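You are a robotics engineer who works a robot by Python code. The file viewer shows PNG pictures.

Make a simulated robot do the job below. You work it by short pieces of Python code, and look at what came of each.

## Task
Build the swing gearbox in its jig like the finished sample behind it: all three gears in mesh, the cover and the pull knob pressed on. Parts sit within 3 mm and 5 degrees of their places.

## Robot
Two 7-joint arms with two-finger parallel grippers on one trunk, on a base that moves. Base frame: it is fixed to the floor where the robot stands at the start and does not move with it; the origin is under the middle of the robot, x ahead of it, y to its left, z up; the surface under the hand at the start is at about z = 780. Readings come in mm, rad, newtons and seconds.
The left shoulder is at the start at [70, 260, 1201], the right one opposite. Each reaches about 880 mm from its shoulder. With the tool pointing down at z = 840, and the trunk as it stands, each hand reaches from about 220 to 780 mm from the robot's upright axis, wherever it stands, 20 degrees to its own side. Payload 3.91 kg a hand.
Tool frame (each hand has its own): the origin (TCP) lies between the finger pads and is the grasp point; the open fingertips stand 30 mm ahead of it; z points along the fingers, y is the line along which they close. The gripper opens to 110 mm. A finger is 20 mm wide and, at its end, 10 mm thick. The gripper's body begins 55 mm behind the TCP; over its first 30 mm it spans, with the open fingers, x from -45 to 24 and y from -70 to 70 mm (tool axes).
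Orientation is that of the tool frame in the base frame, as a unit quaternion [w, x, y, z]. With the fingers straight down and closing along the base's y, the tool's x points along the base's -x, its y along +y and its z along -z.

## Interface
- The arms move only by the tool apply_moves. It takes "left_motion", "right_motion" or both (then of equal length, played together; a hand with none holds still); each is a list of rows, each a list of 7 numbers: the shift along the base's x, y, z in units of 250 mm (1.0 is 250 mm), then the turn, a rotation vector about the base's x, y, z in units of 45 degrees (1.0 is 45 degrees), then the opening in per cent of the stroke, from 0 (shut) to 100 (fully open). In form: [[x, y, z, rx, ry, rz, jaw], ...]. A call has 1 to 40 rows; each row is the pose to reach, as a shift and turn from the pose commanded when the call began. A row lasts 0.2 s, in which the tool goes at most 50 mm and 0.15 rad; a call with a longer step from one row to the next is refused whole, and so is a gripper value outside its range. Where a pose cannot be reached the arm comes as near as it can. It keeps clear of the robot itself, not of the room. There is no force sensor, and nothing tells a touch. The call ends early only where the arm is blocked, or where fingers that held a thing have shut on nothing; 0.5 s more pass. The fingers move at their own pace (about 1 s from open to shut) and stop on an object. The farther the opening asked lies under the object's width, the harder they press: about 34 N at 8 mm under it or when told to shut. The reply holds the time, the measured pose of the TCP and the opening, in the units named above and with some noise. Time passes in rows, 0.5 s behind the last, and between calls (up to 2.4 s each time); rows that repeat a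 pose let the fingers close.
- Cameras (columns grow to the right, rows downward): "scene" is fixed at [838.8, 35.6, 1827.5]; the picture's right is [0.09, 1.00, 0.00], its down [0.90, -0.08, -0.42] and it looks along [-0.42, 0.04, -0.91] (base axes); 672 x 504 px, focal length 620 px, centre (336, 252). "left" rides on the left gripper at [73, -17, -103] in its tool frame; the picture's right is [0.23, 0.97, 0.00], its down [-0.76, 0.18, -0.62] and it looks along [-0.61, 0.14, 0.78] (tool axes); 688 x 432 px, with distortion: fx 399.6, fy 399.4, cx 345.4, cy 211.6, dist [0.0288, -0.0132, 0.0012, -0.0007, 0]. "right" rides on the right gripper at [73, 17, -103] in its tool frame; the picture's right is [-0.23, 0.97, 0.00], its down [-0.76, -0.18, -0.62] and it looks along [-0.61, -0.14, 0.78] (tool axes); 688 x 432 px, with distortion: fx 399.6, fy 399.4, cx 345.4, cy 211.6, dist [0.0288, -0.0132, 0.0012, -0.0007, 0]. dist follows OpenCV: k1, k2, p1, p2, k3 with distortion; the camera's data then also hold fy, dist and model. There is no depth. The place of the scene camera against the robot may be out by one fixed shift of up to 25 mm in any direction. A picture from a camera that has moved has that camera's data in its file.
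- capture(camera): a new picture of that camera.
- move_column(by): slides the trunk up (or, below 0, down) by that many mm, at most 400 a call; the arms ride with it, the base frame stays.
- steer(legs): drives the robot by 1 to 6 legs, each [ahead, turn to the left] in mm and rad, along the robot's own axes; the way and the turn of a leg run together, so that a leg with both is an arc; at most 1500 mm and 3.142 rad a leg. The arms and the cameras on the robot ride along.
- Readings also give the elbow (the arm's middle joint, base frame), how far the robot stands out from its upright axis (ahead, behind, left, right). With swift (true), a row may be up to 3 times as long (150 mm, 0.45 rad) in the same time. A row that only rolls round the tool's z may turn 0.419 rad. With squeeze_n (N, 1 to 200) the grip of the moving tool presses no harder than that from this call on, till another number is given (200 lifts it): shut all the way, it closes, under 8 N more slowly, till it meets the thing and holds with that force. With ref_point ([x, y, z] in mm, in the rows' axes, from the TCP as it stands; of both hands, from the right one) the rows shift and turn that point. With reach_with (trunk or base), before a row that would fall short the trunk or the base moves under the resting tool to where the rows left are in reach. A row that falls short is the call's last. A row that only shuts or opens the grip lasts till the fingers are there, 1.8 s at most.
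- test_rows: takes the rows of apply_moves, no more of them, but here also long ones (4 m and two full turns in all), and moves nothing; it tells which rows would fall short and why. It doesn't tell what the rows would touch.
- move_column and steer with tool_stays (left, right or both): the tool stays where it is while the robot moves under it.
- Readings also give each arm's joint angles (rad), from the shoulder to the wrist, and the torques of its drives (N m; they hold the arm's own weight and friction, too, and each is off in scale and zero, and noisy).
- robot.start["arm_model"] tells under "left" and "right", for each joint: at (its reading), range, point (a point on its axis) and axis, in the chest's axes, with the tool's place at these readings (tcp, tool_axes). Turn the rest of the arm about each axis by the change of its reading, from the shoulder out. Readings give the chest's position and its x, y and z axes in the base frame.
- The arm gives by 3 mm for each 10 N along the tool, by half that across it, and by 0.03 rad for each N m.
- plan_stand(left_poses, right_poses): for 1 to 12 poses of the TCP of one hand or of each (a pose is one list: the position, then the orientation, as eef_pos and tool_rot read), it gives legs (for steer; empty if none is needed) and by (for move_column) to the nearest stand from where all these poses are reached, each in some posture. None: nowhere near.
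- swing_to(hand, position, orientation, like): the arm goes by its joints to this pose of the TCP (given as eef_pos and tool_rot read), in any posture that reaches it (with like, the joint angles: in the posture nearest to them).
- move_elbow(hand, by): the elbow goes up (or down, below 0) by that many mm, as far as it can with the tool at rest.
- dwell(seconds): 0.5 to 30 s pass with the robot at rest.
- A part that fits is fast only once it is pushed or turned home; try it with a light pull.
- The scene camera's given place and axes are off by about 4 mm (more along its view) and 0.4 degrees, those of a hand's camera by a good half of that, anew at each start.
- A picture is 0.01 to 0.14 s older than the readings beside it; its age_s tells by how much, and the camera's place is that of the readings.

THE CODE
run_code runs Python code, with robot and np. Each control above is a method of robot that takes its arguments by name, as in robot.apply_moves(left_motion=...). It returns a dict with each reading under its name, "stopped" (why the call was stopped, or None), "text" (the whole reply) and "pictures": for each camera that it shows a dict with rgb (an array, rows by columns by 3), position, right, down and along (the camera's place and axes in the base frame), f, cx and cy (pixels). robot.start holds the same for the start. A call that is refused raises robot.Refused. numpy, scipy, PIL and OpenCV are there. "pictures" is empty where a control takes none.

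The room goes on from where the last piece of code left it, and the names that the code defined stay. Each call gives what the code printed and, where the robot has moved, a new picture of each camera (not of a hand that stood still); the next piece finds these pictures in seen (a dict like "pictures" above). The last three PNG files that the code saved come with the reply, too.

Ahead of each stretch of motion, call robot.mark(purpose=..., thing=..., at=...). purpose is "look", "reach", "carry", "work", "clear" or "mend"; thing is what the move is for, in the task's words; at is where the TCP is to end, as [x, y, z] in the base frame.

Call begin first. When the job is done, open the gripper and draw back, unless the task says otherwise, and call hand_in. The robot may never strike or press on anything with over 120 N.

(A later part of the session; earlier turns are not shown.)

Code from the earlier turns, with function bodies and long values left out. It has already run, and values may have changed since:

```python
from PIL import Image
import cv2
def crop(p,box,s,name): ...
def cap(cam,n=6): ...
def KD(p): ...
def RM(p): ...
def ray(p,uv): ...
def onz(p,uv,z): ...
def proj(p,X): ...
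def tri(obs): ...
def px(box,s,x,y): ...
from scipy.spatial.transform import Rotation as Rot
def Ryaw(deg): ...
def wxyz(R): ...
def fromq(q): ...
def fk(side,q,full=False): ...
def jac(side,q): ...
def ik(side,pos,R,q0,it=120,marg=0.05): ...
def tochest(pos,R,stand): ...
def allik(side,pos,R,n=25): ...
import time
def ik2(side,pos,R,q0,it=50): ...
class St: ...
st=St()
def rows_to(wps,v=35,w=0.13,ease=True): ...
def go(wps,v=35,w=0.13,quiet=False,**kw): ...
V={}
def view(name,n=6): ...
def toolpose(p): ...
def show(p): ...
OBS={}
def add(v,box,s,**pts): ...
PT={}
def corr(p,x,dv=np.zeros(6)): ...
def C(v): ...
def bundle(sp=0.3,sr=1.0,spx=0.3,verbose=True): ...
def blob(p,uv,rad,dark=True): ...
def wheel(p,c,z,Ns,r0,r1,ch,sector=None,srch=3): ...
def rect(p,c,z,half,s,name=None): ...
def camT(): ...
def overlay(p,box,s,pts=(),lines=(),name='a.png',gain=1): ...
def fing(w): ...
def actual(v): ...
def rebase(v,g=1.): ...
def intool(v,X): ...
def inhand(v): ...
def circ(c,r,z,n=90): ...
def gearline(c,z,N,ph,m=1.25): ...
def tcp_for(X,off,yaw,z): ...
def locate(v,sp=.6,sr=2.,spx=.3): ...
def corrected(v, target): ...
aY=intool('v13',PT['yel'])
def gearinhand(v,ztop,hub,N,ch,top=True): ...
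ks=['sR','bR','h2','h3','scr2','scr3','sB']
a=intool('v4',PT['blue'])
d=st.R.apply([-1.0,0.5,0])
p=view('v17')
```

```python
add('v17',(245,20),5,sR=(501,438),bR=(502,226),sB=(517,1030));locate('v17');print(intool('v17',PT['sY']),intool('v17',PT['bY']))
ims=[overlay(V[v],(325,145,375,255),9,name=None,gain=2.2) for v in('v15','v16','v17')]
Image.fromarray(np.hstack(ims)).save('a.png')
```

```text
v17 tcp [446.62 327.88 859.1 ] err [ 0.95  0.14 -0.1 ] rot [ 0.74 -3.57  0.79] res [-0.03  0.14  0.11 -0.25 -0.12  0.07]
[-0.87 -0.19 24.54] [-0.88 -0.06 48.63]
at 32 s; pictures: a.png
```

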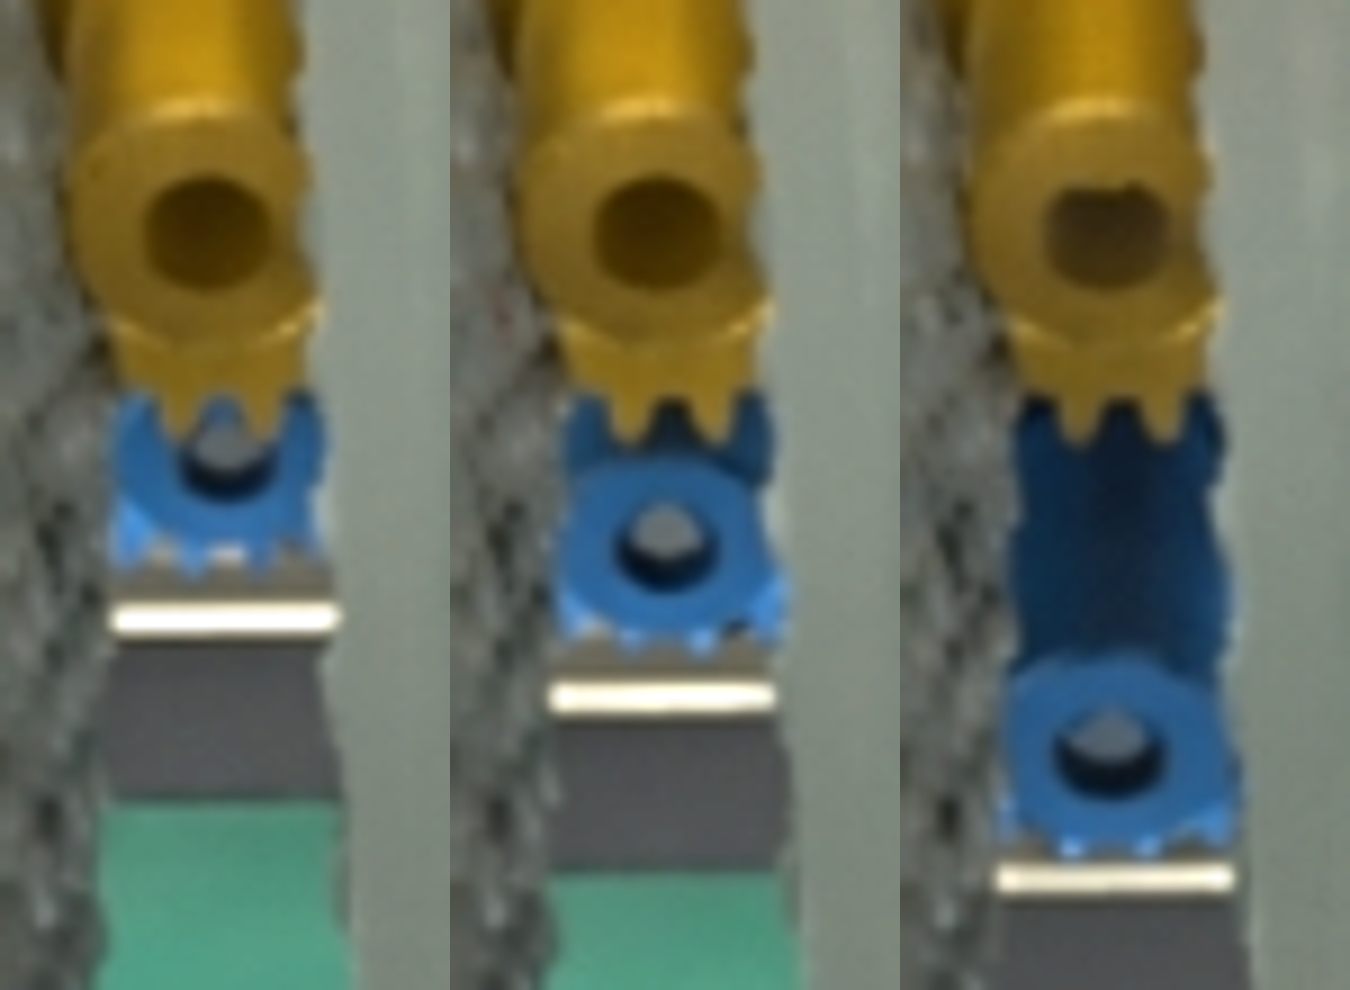

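```python
robot.mark(purpose='work',thing='yellow gear into mesh',at=[446,328,855])
def twist(deg,off,dz=0,step=3.,**kw):
    n=max(1,int(np.ceil(abs(deg)/step)));c=st.p+st.R.apply(off);w=[]
    for i in range(1,n+1):
        R=Rot.from_euler('z',deg*i/n,degrees=True)*st.R;w.append((c-R.apply(off)+[0,0,dz*i/n],R,None))
    return go(w,**kw)
r=twist(-20,[-1.0,0,0]);p=view('v18');show(p)
gearinhand('v18',aY[2],15,32,[.5,.5,-1],False)
overlay(p,(215,0,475,270),4,pts=proj(C('v18'),[PT[k] for k in ks]))
```

```text
stop: None t 33.4 cmd [445.34 327.62 859.2 ] err [ 0.06  2.58 -0.9 ] rot mrad [-3.86 -4.6   3.97] w 10.7 q [ 1.63  0.23 -1.97  2.01 -1.2  -0.11  2.4 ] tau [21.05 -2.38  7.29 -1.    0.    0.26  0.03] chest 1201.3
cam-derived tcp [444.55 328.08 856.14] err [-0.79  0.46 -3.06] rot [-3.62 -1.95  2.9 ]
v18 top None {'N': 32, 'xy': array([-1.23,  0.05]), 'uv': array([347.48, 149.67]), 'amp': np.float64(7.5), 'phase': np.float64(5.38)}
at 33 s; pictures: scene, right, a.png
```

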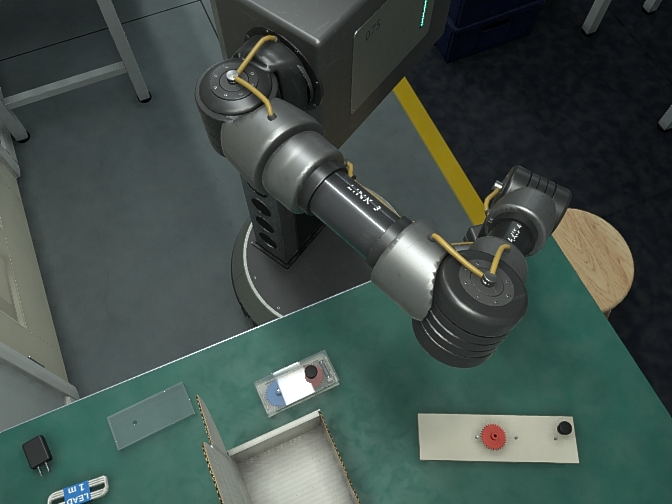

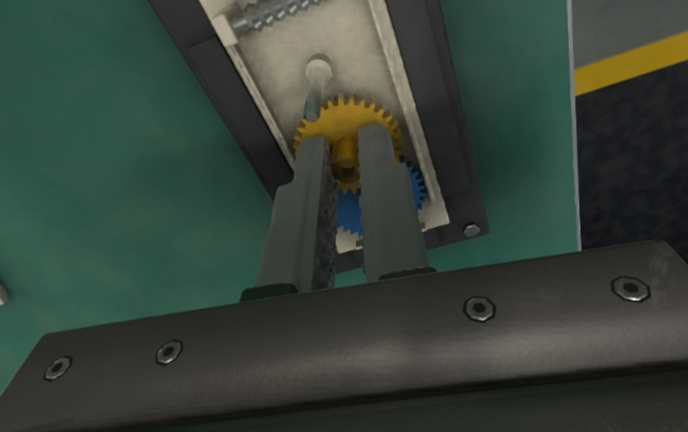

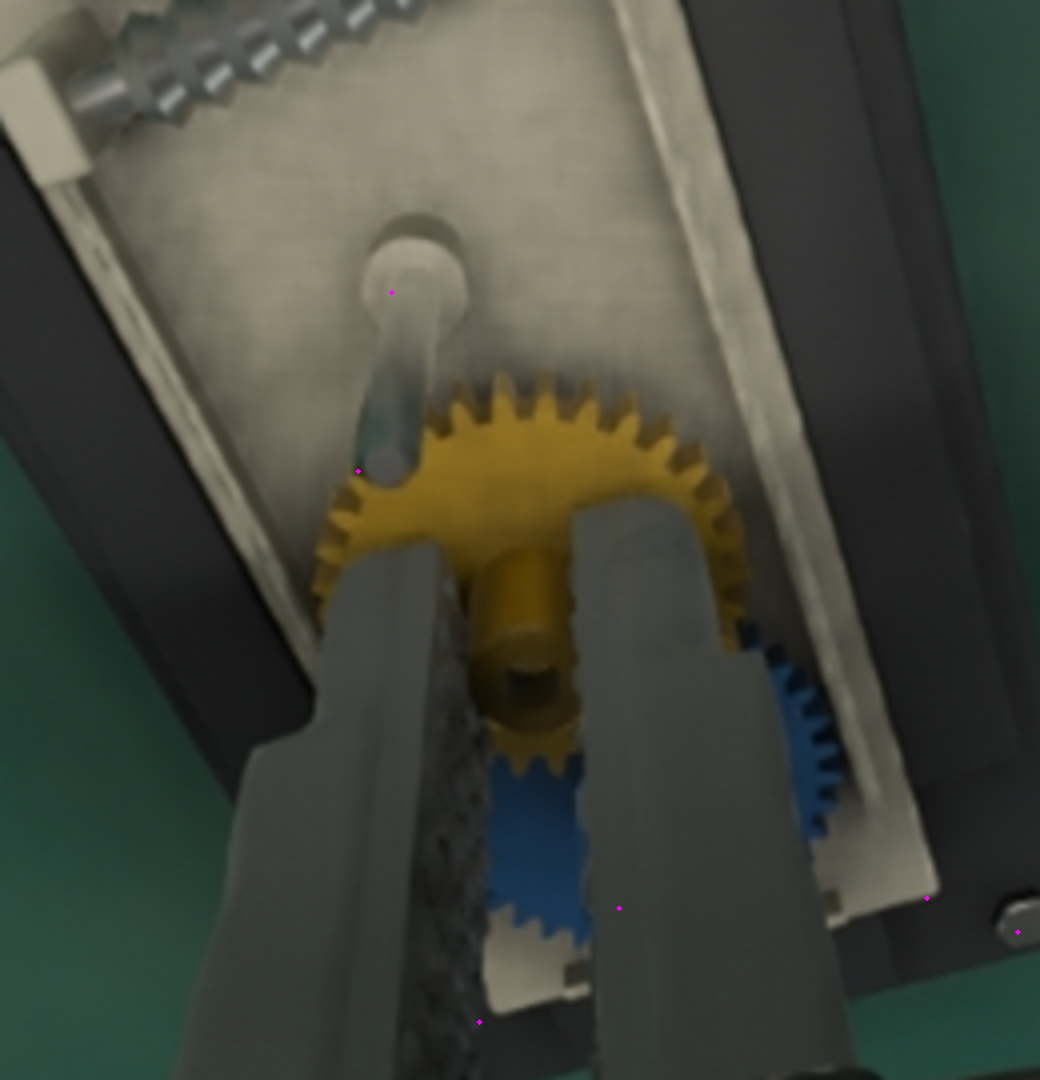

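```python
add('v18',(215,0),4,sR=(387,466),bR=(415,288),h2=(939,890),h3=(495,1016),scr2=(1028,924));locate('v18');print(intool('v18',PT['sY']),intool('v18',PT['bY']))
if actual('v18')[0][2]<858.4:
    r=go([(st.p+[0,0,-4.2],None,0)],v=1.5);p=view('v19');show(p)
    gearinhand('v19',aY[2],15,32,[.5,.5,-1],False)
    overlay(p,(225,0,495,270),4,pts=proj(C('v19'),[PT[k] for k in ks]))
```

```text
v18 tcp [446.46 327.76 857.66] err [ 1.12  0.14 -1.54] rot [-2.26 -1.36  3.  ] res [-0.06 -0.18 -0.24  0.22  0.13  0.24 -0.21 -0.42  0.39  0.14]
[-1.04 -0.13 23.1 ] [-1.06 -0.07 47.19]
stop: None t 34.2 cmd [445.34 327.62 855.  ] err [1.76 1.68 0.4 ] rot mrad [-3.61 -7.42  3.97] w 10.7 q [ 1.62  0.23 -1.97  2.01 -1.2  -0.11  2.4 ] tau [19.02 -2.13  6.46 -1.04  0.29  0.28 -0.02] chest 1201.5
cam-derived tcp [445.67 329.1  853.49] err [ 0.33  1.48 -1.51] rot [-4.45 -6.05  2.94]
v19 top None {'N': 32, 'xy': array([-1.19,  0.01]), 'uv': array([347.36, 149.62]), 'amp': np.float64(6.7), 'phase': np.float64(5.54)}
at 34 s; pictures: scene, a.png
```

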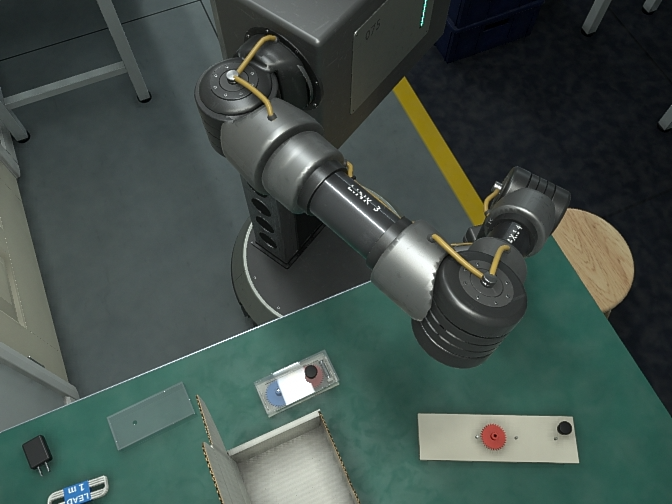

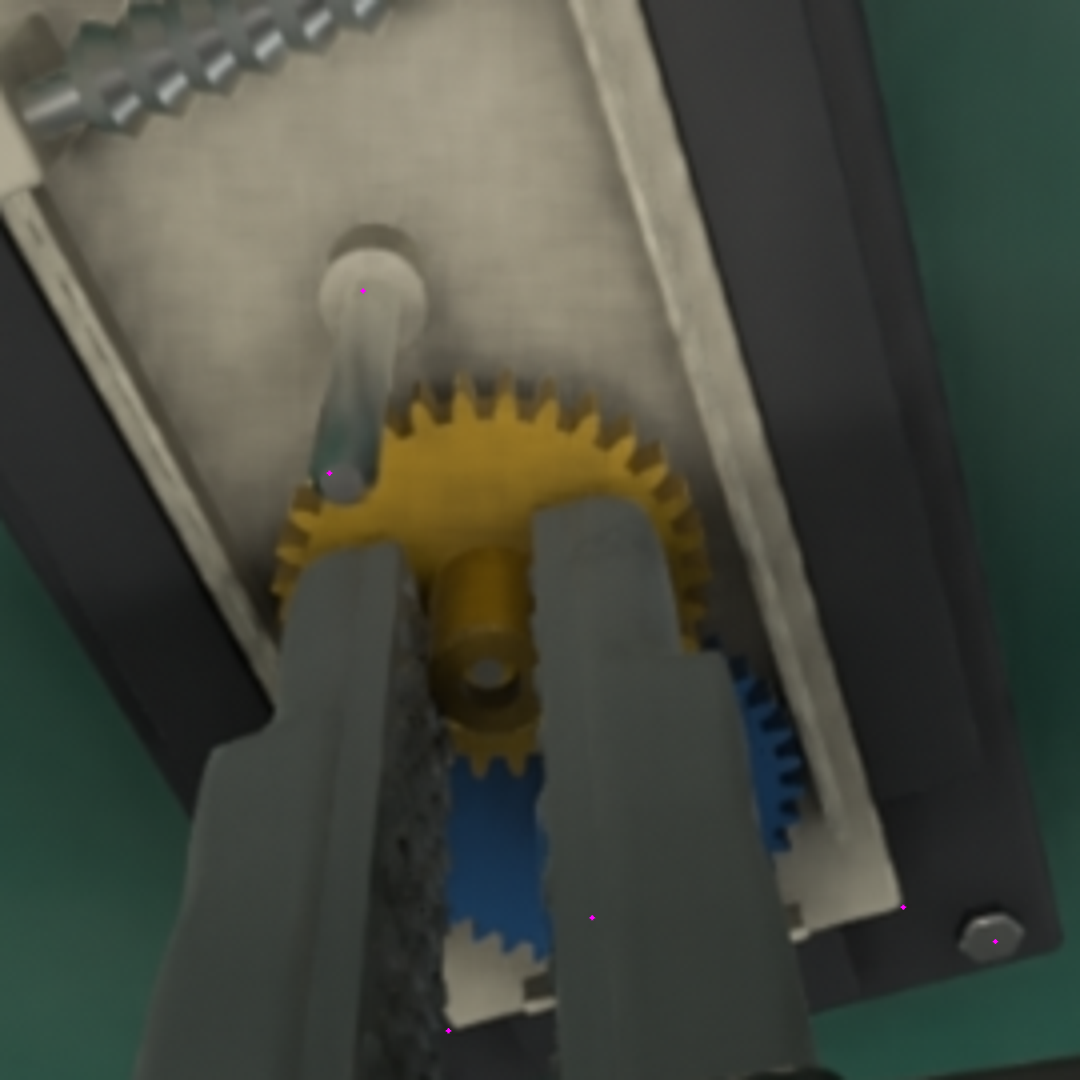

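```python
add('v19',(225,0),4,sR=(341,484),bR=(373,300),h2=(903,905),h3=(453,1032),scr2=(992,939));locate('v19');print(intool('v19',PT['sY']),intool('v19',PT['bY']))
robot.mark(purpose='clear',thing='yellow gear',at=[446,328,900])
r=go([(None,None,17),(st.p+[0,0,47],None,19)],v=25);p=view('v20')
robot.mark(purpose='reach',thing='red gear',at=[701,314,831])
r=go([([490,325,906],-257,24),([PT['red'][0],PT['red'][1],872],-240,30)],v=40);p=view('v21');show(p)
overlay(V['v20'],(225,0,475,230),5,pts=proj(C('v20'),[PT[k] for k in ks+['sY']]),name='b.png')
overlay(p,(180,0,520,280),4,pts=proj(C('v21'),[PT[k] for k in ('pin1','red','pin2','pin3')]))
```

```text
v19 tcp [446.21 327.62 855.05] err [0.87 0.   0.05] rot [-2.72 -4.15  3.02] res [ 0.03 -0.29 -0.48  0.17 -0.    0.39 -0.01 -0.67  0.5   0.35]
[-1.14 -0.35 20.49] [-1.19 -0.22 44.58]
stop: None t 35.7 cmd [445.34 327.62 902.  ] err [-0.54  2.28 -1.2 ] rot mrad [-2.82 -0.25 -0.38] w 21.4 q [ 1.71  0.25 -1.91  2.07 -1.24 -0.02  2.45] tau [20.82 -2.42  7.54 -1.57  0.03  0.35  0.  ] chest 1201.4
stop: None t 37.9 cmd [701.65 314.06 872.  ] err [ 0.45  0.84 -1.3 ] rot mrad [ 1.73 -1.   -7.22] w 33.5 q [ 1.72  0.54 -2.13  1.45 -1.1   0.18  1.23] tau [24.99 -2.99  7.36 -2.54  0.11  0.2   0.09] chest 1200.4
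cam-derived tcp [701.38 313.94 871.2 ] err [-0.28 -0.12 -0.8 ] rot [-0.88 -1.93 -4.95]
at 38 s; pictures: scene, right, b.png, a.png
```

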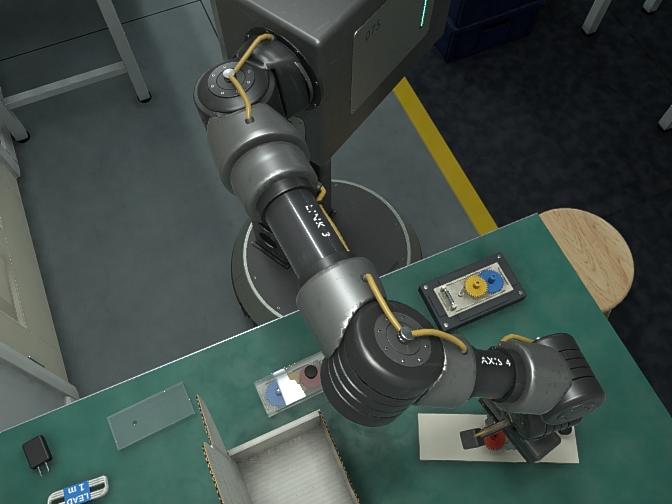

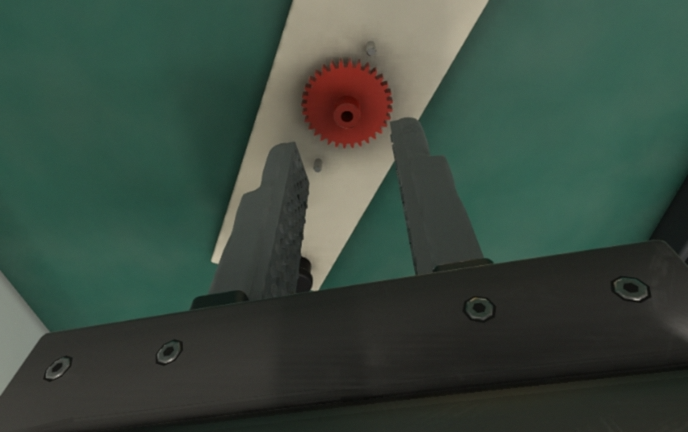

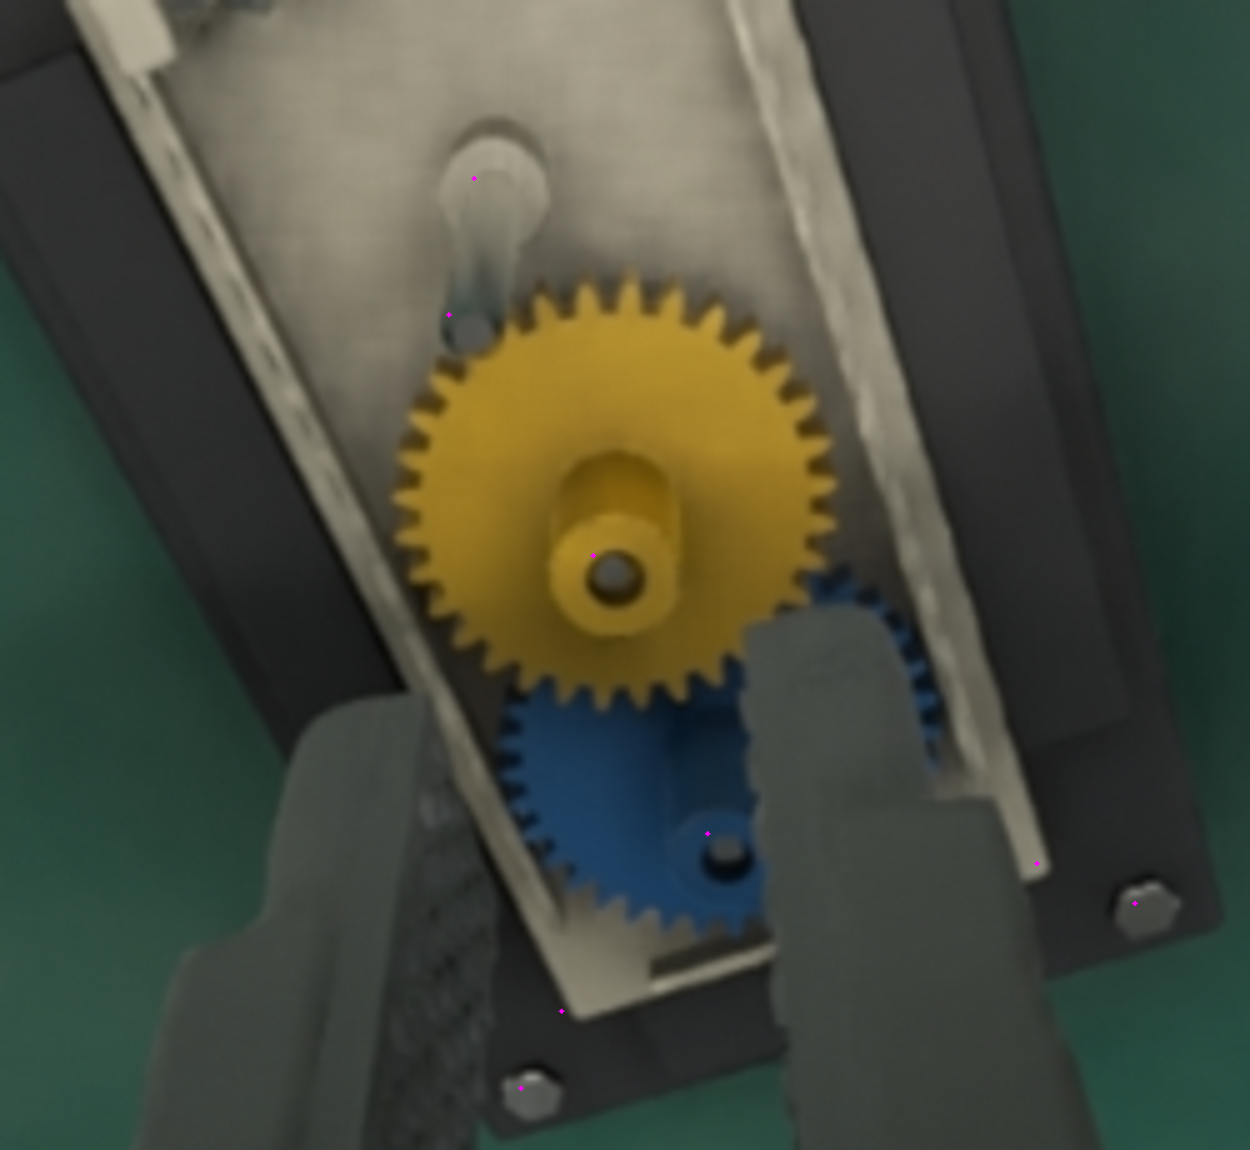

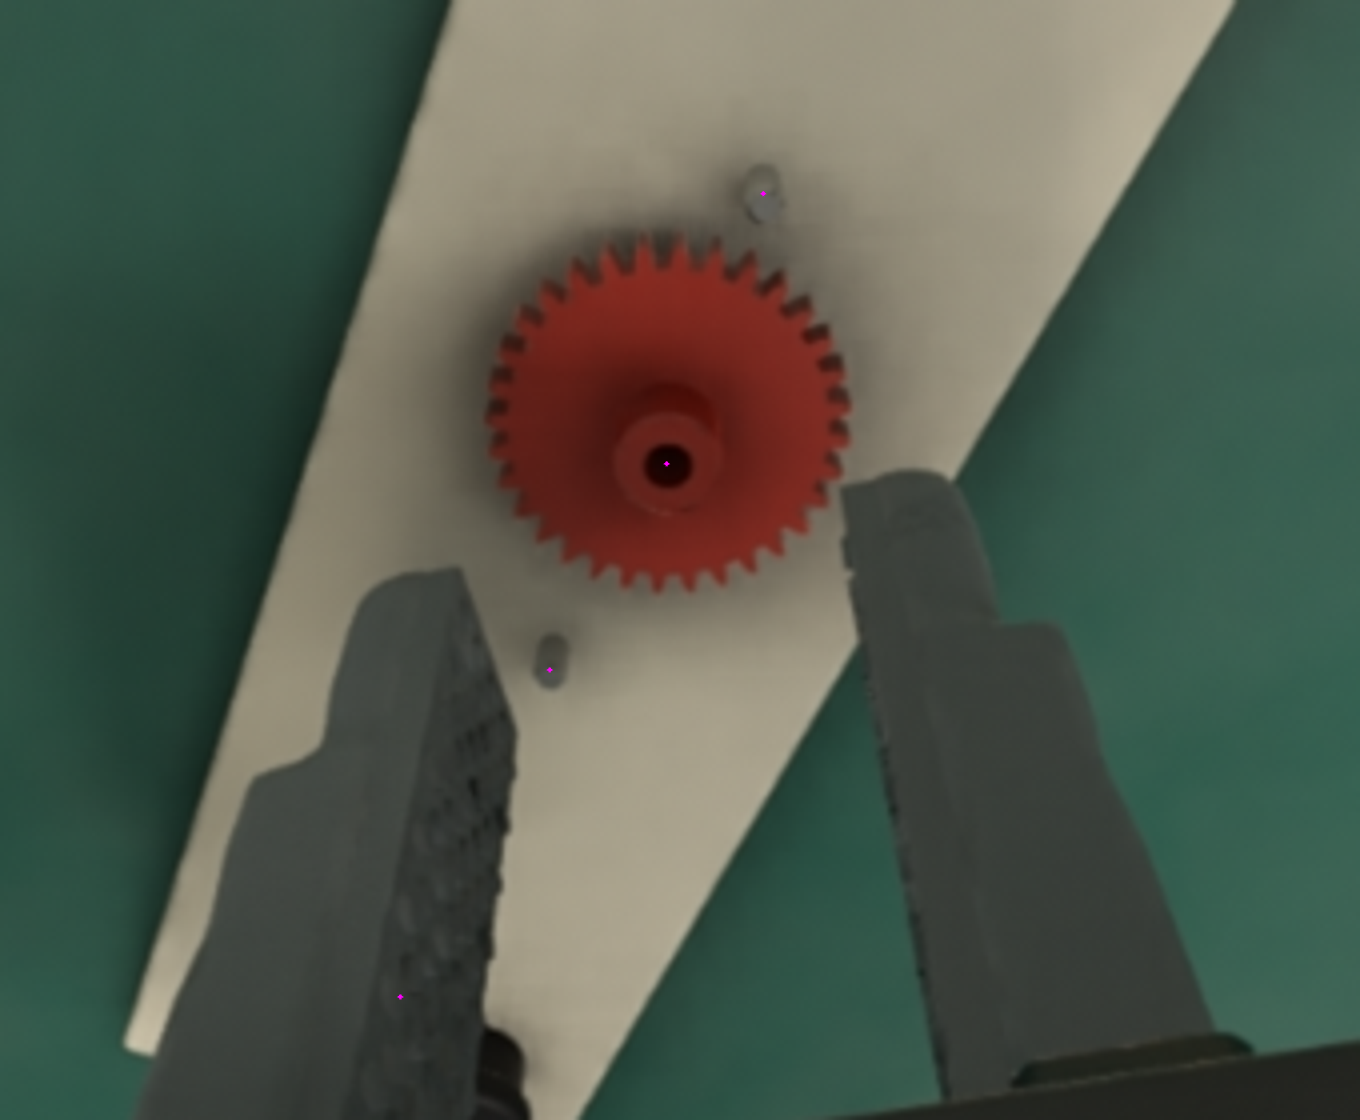

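```python
add('v20',(225,0),5,sR=(472,333),bR=(494,194),sY=(615,572),sB=(727,850),h2=(1051,873),h3=(577,1022),scr2=(1148,911),scr3=(532,1096))
add('v21',(180,0),4,red=(668,466),pin1=(764,203),pin2=(550,675),tD=(123,1049));OBS['v21','red']=blob(V['v21'],OBS['v21','red'],9)[0]
w=wheel(C('v21'),PT['red'],799.6,[32],19.3,20.6,[1,-.5,-.5],srch=2);print(w);OBS['v21','redW']=w['uv']
t=time.time();bundle(sp=.7,sr=2.5,verbose=False);print(time.time()-t);locate('v21');print(PT['red'],PT['redW'],intool('v21',PT['red']),intool('v21',PT['redW']))
print('yellow in jig',wheel(C('v20'),PT['sY'],PT['bY'][2]+10.5,[32],19.3,20.6,[.5,.5,-1],srch=1))
r=go([(corrected('v21',tcp_for(PT['red'],[-0.5,0,22],-240,PT['redW'][2]+31.0)),-240,20)],v=15);p=view('v22');show(p)
overlay(p,(200,30,540,260),4,pts=proj(C('v22'),[PT[k] for k in ('pin1','red','pin2')]))
```

```text
{'N': 32, 'xy': array([701.36, 314.46]), 'uv': array([346.58, 107.29]), 'amp': np.float64(9.6), 'phase': np.float64(1.87)}
handeye [-0.57 -1.14 -0.88  3.41 -0.18 -1.08] sd [0.41 1.06 1.29 1.45 1.57 1.74] cost 75.4
3.6360604763031006
v21 tcp [701.4  313.68 870.86] err [-0.25 -0.38 -1.14] rot [-1.96 -1.8  -4.29] res [-0.1   0.06  0.06 -0.06  0.04  0.    0.09 -0.04 -0.06  0.  ]
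[701.66 313.94 808.75] [701.64 313.93 799.47] [-0.26 -0.32 62.11] [-0.28 -0.29 71.39]
yellow in jig {'N': 32, 'xy': array([445.79, 329.34]), 'uv': array([347.6 , 101.67]), 'amp': np.float64(10.1), 'phase': np.float64(4.49)}
stop: None t 38.9 cmd [702.16 313.88 831.61] err [-0.46  3.72 -1.11] rot mrad [ 1.    1.73 -4.49] w 21.5 q [ 1.64  0.52 -2.14  1.4  -1.05  0.14  1.21] tau [24.54 -2.17  6.79 -2.21  0.11  0.18  0.07] chest 1200.5
cam-derived tcp [702.8  314.47 830.12] err [ 0.64  0.59 -1.49] rot [ 0.02  0.9  -2.4 ]
at 39 s; pictures: scene, right, a.png
```

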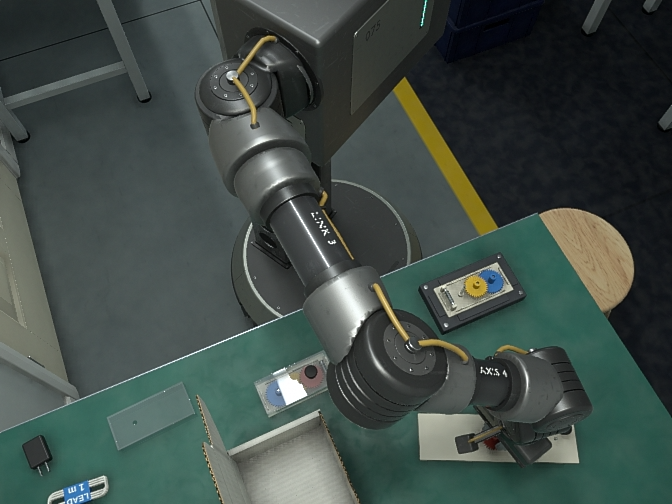

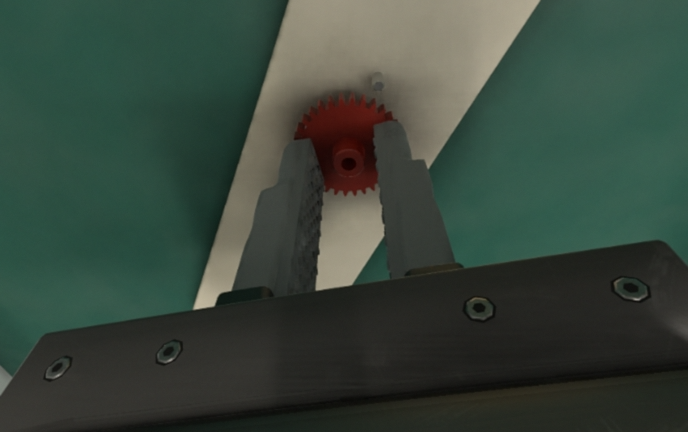

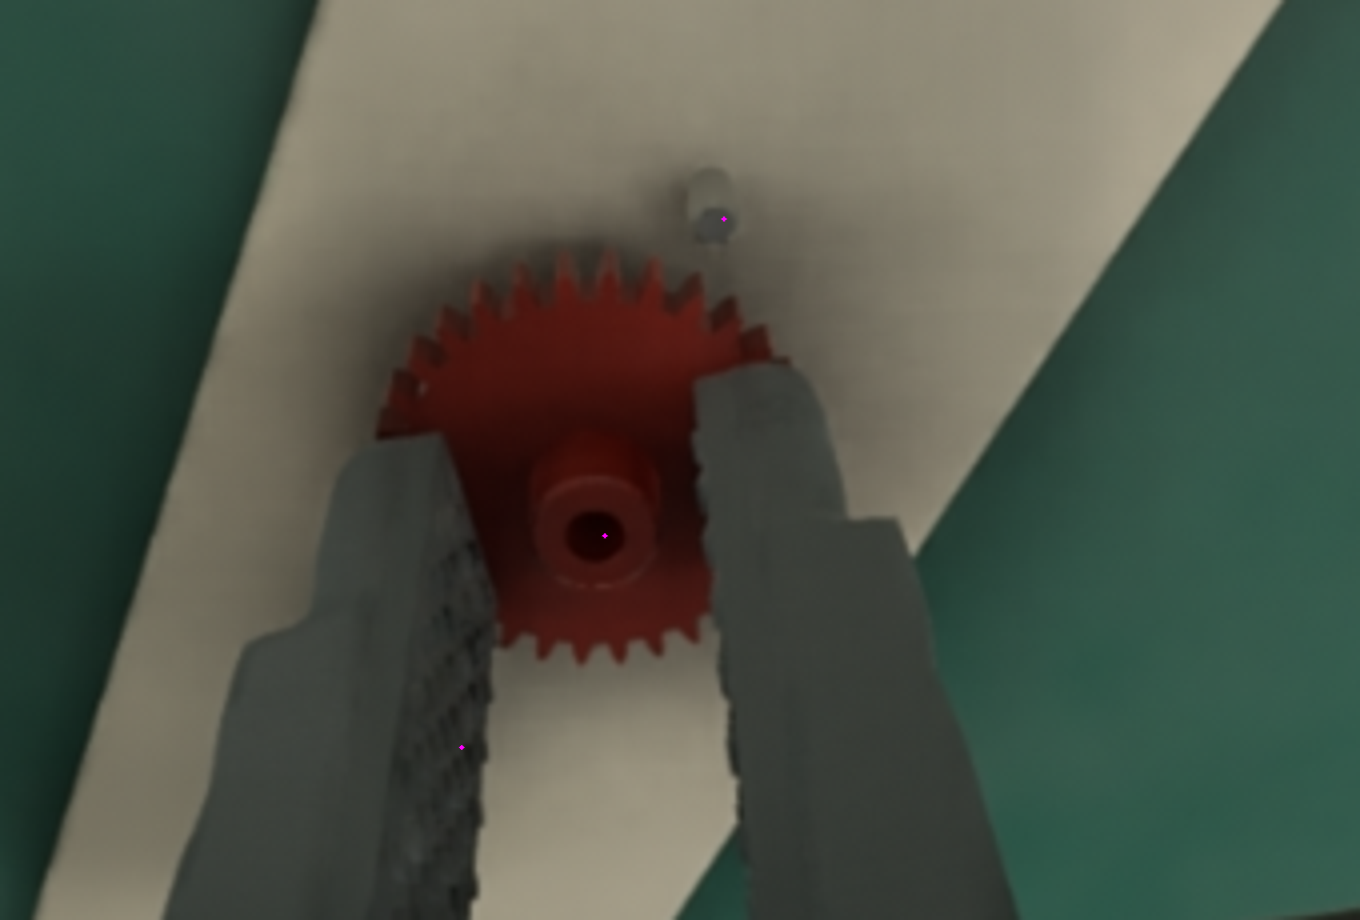

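```python
add('v22',(200,30),4,red=(595,536),pin1=(714,226));OBS['v22','red']=blob(V['v22'],OBS['v22','red'],11)[0];locate('v22')
aR=intool('v22',PT['red']);print(aR);chR=[1,-.5,-.5]
r=go([(None,None,0)]);view('v23');gearinhand('v23',aR[2],9.3,32,chR)
robot.mark(purpose='carry',thing='red gear',at=[455,301,858])
offR=np.array([-0.6,0,aR[2]+20.3]);h=tcp_for(PT['sR'],offR,-240,PT['sR'][2]+offR[2]+6)-[0.6,0.5,0]
r=go([(st.p+[-3,0,30],None,0),([660,312,895],None,0),([500,300,915],None,0)]);view('v24')
r=go([(h+[8,0,9],None,0),(h+[0,0,4],None,0),(h,None,0)],v=20);p=view('v25');show(p)
gearinhand('v25',aR[2],9.3,32,chR)
ks=['sY','h2','h3','scr2','scr3','sB','p1','p4','h4']
overlay(V['v24'],(335,0,575,260),5,pts=proj(C('v24'),[PT[k] for k in ks+['sR']]),name='b.png')
overlay(p,(215,0,475,260),5,pts=proj(C('v25'),[PT[k] for k in ks]))
```

```text
v22 tcp [702.22 313.56 830.93] err [ 0.06 -0.33 -0.67] rot [-0.48  1.32 -1.13] res [ 0.11  0.61 -0.06 -0.56]
[-0.6   0.27 22.18]
stop: None t 39.5 cmd [702.16 313.88 831.61] err [-0.56  3.82 -1.01] rot mrad [ 1.    1.73 -4.49] w 10.9 q [ 1.64  0.52 -2.14  1.4  -1.05  0.14  1.21] tau [24.62 -2.85  6.53 -2.54  0.02  0.29  0.07] chest 1200.5
v23 top [-0.1  -0.21 22.18] {'N': 32, 'xy': array([-0.41, -0.3 ]), 'uv': array([346.71, 151.03]), 'amp': np.float64(5.3), 'phase': np.float64(5.21)}
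stop: None t 41.6 cmd [500. 300. 915.] err [-0.7  0.8 -1.5] rot mrad [ 1.73 -1.   -4.49] w 10.5 q [ 1.78  0.41 -1.97  2.1  -1.21  0.01  1.97] tau [20.64 -1.84  7.32 -1.81  0.13  0.37  0.01] chest 1201.3
stop: None t 42.8 cmd [454.85 300.5  900.41] err [ 0.45  1.   -0.91] rot mrad [ 1.    1.73 -4.49] w 10.5 q [ 1.73  0.31 -1.95  2.16 -1.21 -0.05  2.12] tau [20.29 -1.89  7.06 -1.29  0.09  0.36  0.01] chest 1201.3
cam-derived tcp [454.36 300.   899.13] err [-0.49 -0.5  -1.28] rot [-0.    1.2  -3.65]
v25 top [-0.43 -0.29 22.18] {'N': 32, 'xy': array([-0.32, -0.19]), 'uv': array([346.94, 150.77]), 'amp': np.float64(6.7), 'phase': np.float64(4.98)}
at 43 s; pictures: scene, right, b.png, a.png
```

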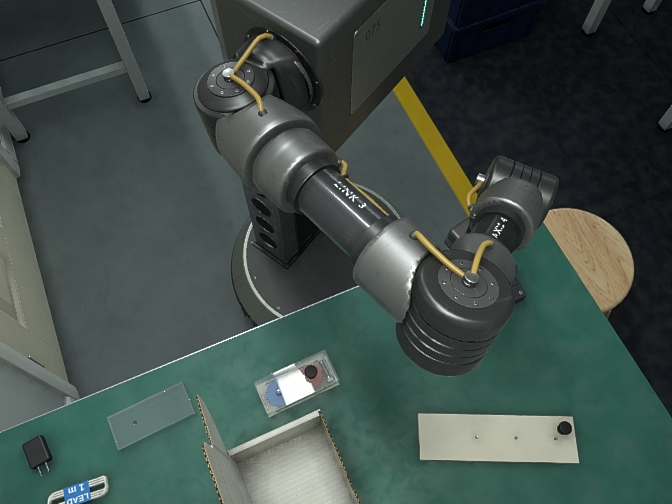

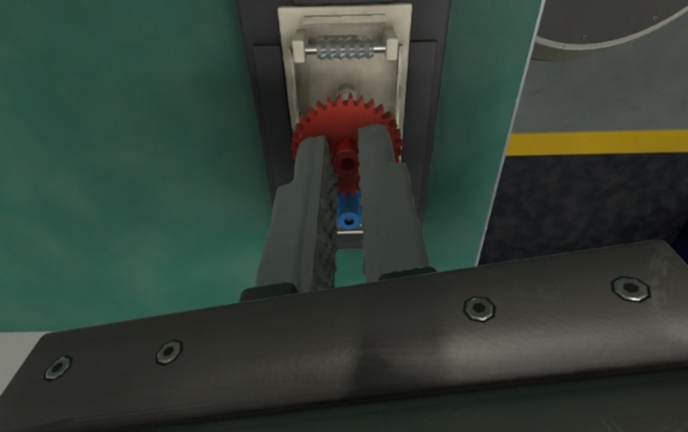

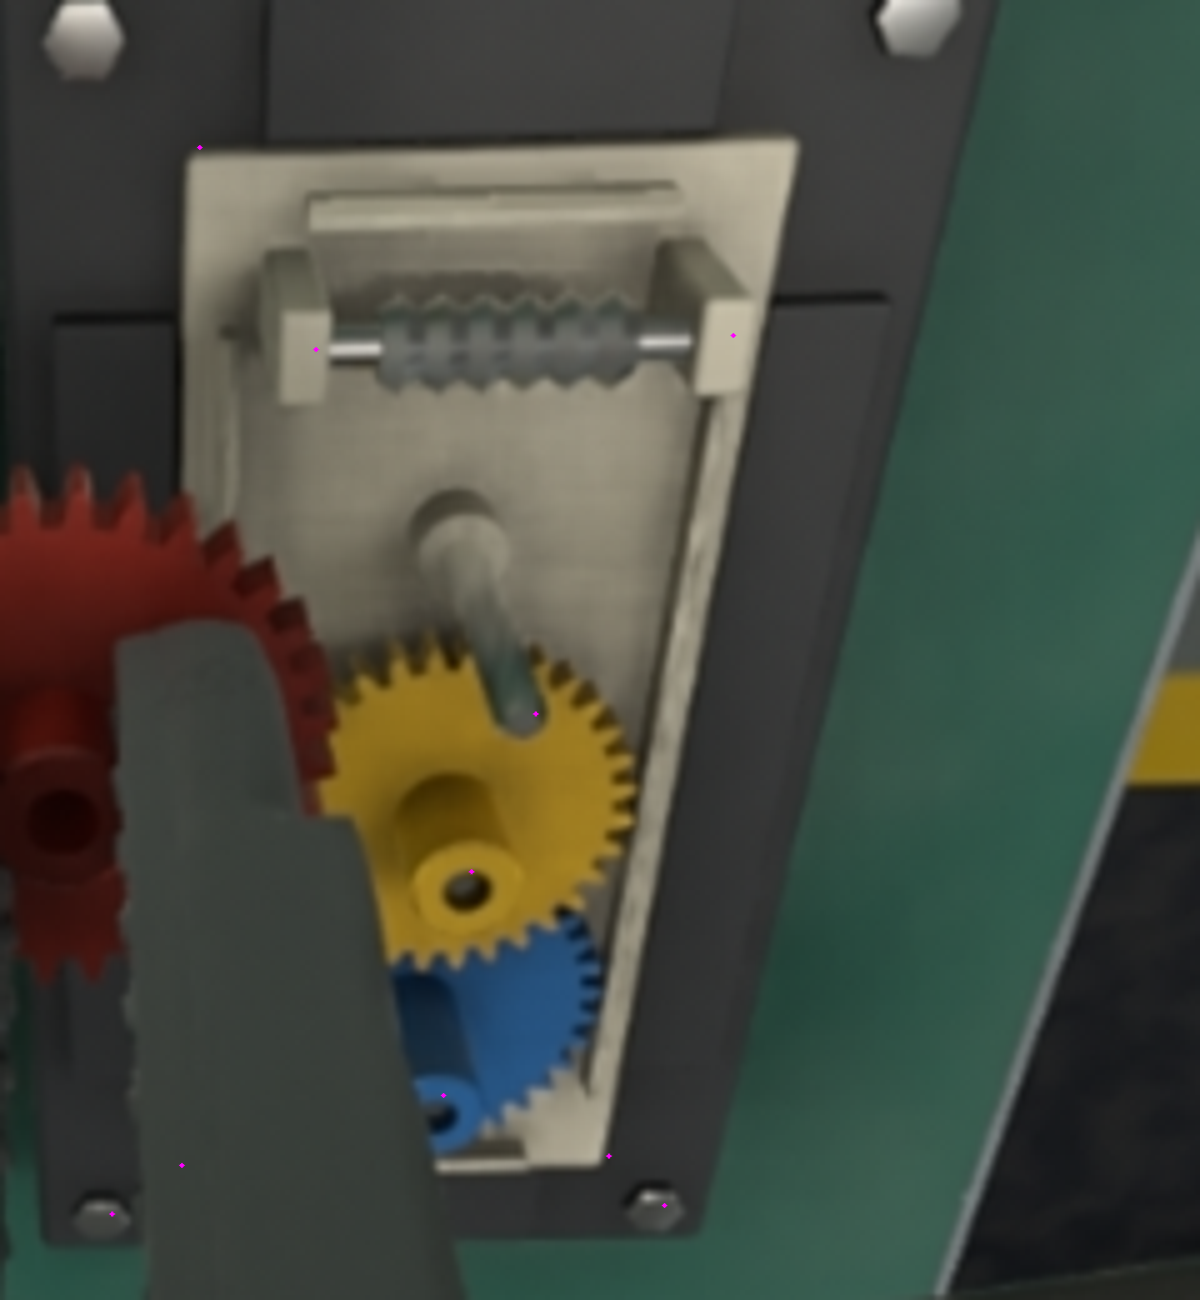

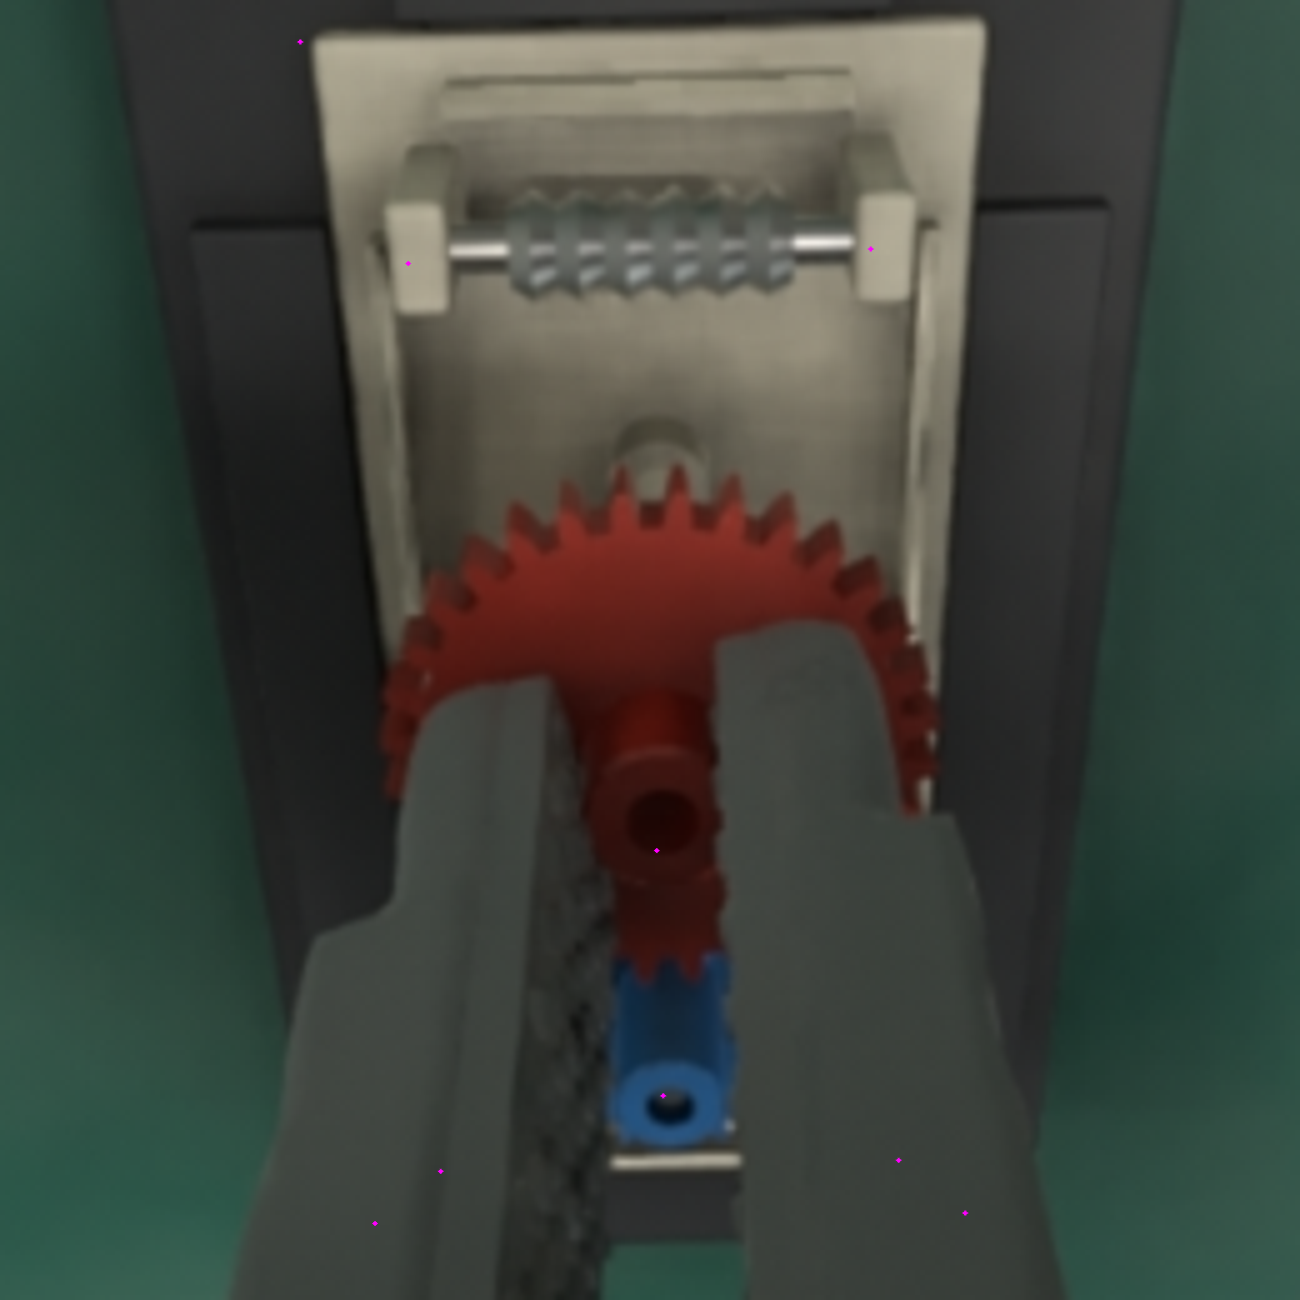

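```python
add('v24',(335,0),5,sR=(523,722),bR=(462,551),sY=(463,882),p4=(304,357),p1=(724,346),h4=(187,154),h1=(799,137),h2=(602,1165),scr2=(657,1211),scr3=(102,1221),scr1=(921,18),hB=(436,1116),hY=(467,890))
add('v25',(215,0),5,p4=(420,259),p1=(885,247),h4=(312,36),h1=(987,17),hB=(670,1106))
add('v20',(225,0),5,hY=(615,577),hB=(728,858))
add('v17',(245,20),5,hB=(517,1043));add('v16',(245,0),5,hB=(521,1030));add('v11',(245,0),5,hB=(513,614))
bundle(sp=.7,sr=2.5,verbose=False);locate('v24');locate('v25');print(intool('v25',PT['sR']),intool('v25',PT['bR']))
aR=intool('v22',PT['red']);gearinhand('v25',aR[2],9.3,32,chR)
for k in('sB','bB','hB','sY','bY','hY','sR','bR','h1','h2','h3','h4','p1','p4'):print(k,PT.get(k))
aY=intool('v13',PT['yel']);gearinhand('v19',aY[2],15,32,[.5,.5,-1],False);print(intool('v19',PT['sY']),intool('v19',PT['bY']),aY)
```

```text
handeye [-0.47 -1.33 -1.01  3.34 -0.23 -1.39] sd [0.4  1.08 1.32 1.4  1.55 1.7 ] cost 93.4
v24 tcp [500.01 300.49 913.35] err [ 0.01  0.49 -1.65] rot [-0.95 -1.14 -3.17] res [ 0.19  0.18 -0.2   0.46 -0.29 -0.24  0.11  0.1  -0.12 -0.13  0.28  0.1  -0.01 -0.09 -0.24 -0.19 -0.1   0.45  0.21  0.1  -0.01 -0.2   0.14 -0.37
  0.06 -0.12]
v25 tcp [455.03 300.61 898.83] err [ 0.18  0.11 -1.58] rot [ 0.88 -0.18 -2.81] res [-0.07 -0.06 -0.13 -0.11 -0.13  0.02  0.06  0.28  0.28 -0.12]
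[-0.61 -0.43 47.22] [-0.6  -0.37 84.51]
v25 top [-0.26 -0.17 22.23] {'N': 32, 'xy': array([-0.14, -0.07]), 'uv': array([346.94, 150.77]), 'amp': np.float64(6.7), 'phase': np.float64(4.96)}
sB [436.27 359.15 833.63]
bB [436.18 359.08 809.29]
hB [436.34 358.88 835.71]
sY [445.98 329.13 833.56]
bY [445.95 329.06 809.26]
hY [445.81 328.8  835.65]
sR [455.11 301.39 851.61]
bR [455.07 301.39 814.33]
h1 [439.12 255.05 807.8 ]
h2 [397.78 380.93 807.81]
h3 [454.11 399.09 808.51]
h4 [495.3  273.39 808.01]
p1 [444.77 270.4  828.31]
p4 [481.7  282.58 828.27]
v19 top None {'N': 32, 'xy': array([-1.08, -0.08]), 'uv': array([347.43, 149.58]), 'amp': np.float64(6.7), 'phase': np.float64(5.58)}
[-1.17 -0.46 20.94] [-1.19 -0.35 45.24] [-1.05  0.2  19.06]
at 43 s; pictures: none, as the robot has not moved
```

```python
d=st.R.apply([-0.4,-0.2,0])
r=go([(st.p+d+[0,0,-2],None,0),(st.p+d+[0,0,-9],None,0)],v=2.5);p=view('v26');show(p)
gearinhand('v26',aR[2],9.3,32,chR)
def track(vn,vo,keys,half=9,srch=12):
    # warp the neighbourhood of each known point from the old view to the new one (level plane) and match it
    co,cn=C(vo),C(vn)
    for k in keys:
        X=PT[k];s=5
        A=rect(co,X,X[2],(half*.45,half*.45),s).astype(np.float32);B=rect(cn,X,X[2],((half+srch)*.45,(half+srch)*.45),s).astype(np.float32)
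        m=cv2.matchTemplate(B,A,cv2.TM_CCOEFF_NORMED);_,mx,_,(j,i)=cv2.minMaxLoc(m)
        if mx<.8 or min(i,j)==0 or i>=m.shape[0]-1 or j>=m.shape[1]-1:print('lost',k,round(mx,2));continue
        di=.5*(m[i-1,j]-m[i+1,j])/(m[i-1,j]-2*m[i,j]+m[i+1,j]);dj=.5*(m[i,j-1]-m[i,j+1])/(m[i,j-1]-2*m[i,j]+m[i,j+1])
        OBS[vn,k]=proj(cn,X+[(i+di)/s-srch*.45,(j+dj)/s-srch*.45,0])
    locate(vn)
track('v26','v25',['p1','p4','h1','h4','hB']);print(intool('v26',PT['sR']),intool('v26',PT['bR']))
overlay(p,(245,0,455,260),4,pts=proj(C('v26'),[PT[k] for k in ks]))
```

```text
stop: None t 43.8 cmd [454.82 300.94 891.41] err [ 1.08  1.76 -1.91] rot mrad [ 1.    1.73 -4.49] w 10.5 q [ 1.72  0.3  -1.97  2.15 -1.19 -0.07  2.11] tau [20.72 -1.52  7.06 -1.07  0.13  0.2   0.05] chest 1199.8
cam-derived tcp [455.91 301.64 890.57] err [ 1.09  0.69 -0.84] rot [-0.56  0.52 -3.42]
v26 top [-0.23 -0.16 22.23] {'N': 32, 'xy': array([-0.16, -0.07]), 'uv': array([346.94, 150.82]), 'amp': np.float64(6.6), 'phase': np.float64(5.04)}
v26 tcp [455.09 301.54 889.38] err [ 0.26  0.6  -2.03] rot [-1.35  1.49 -3.95] res [ 0.12 -0.01  0.07 -0.19  0.01  0.2  -0.09  0.15 -0.06 -0.23]
[ 0.12 -0.02 37.77] [ 0.09 -0.06 75.06]
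at 44 s; pictures: scene, right, a.png
```

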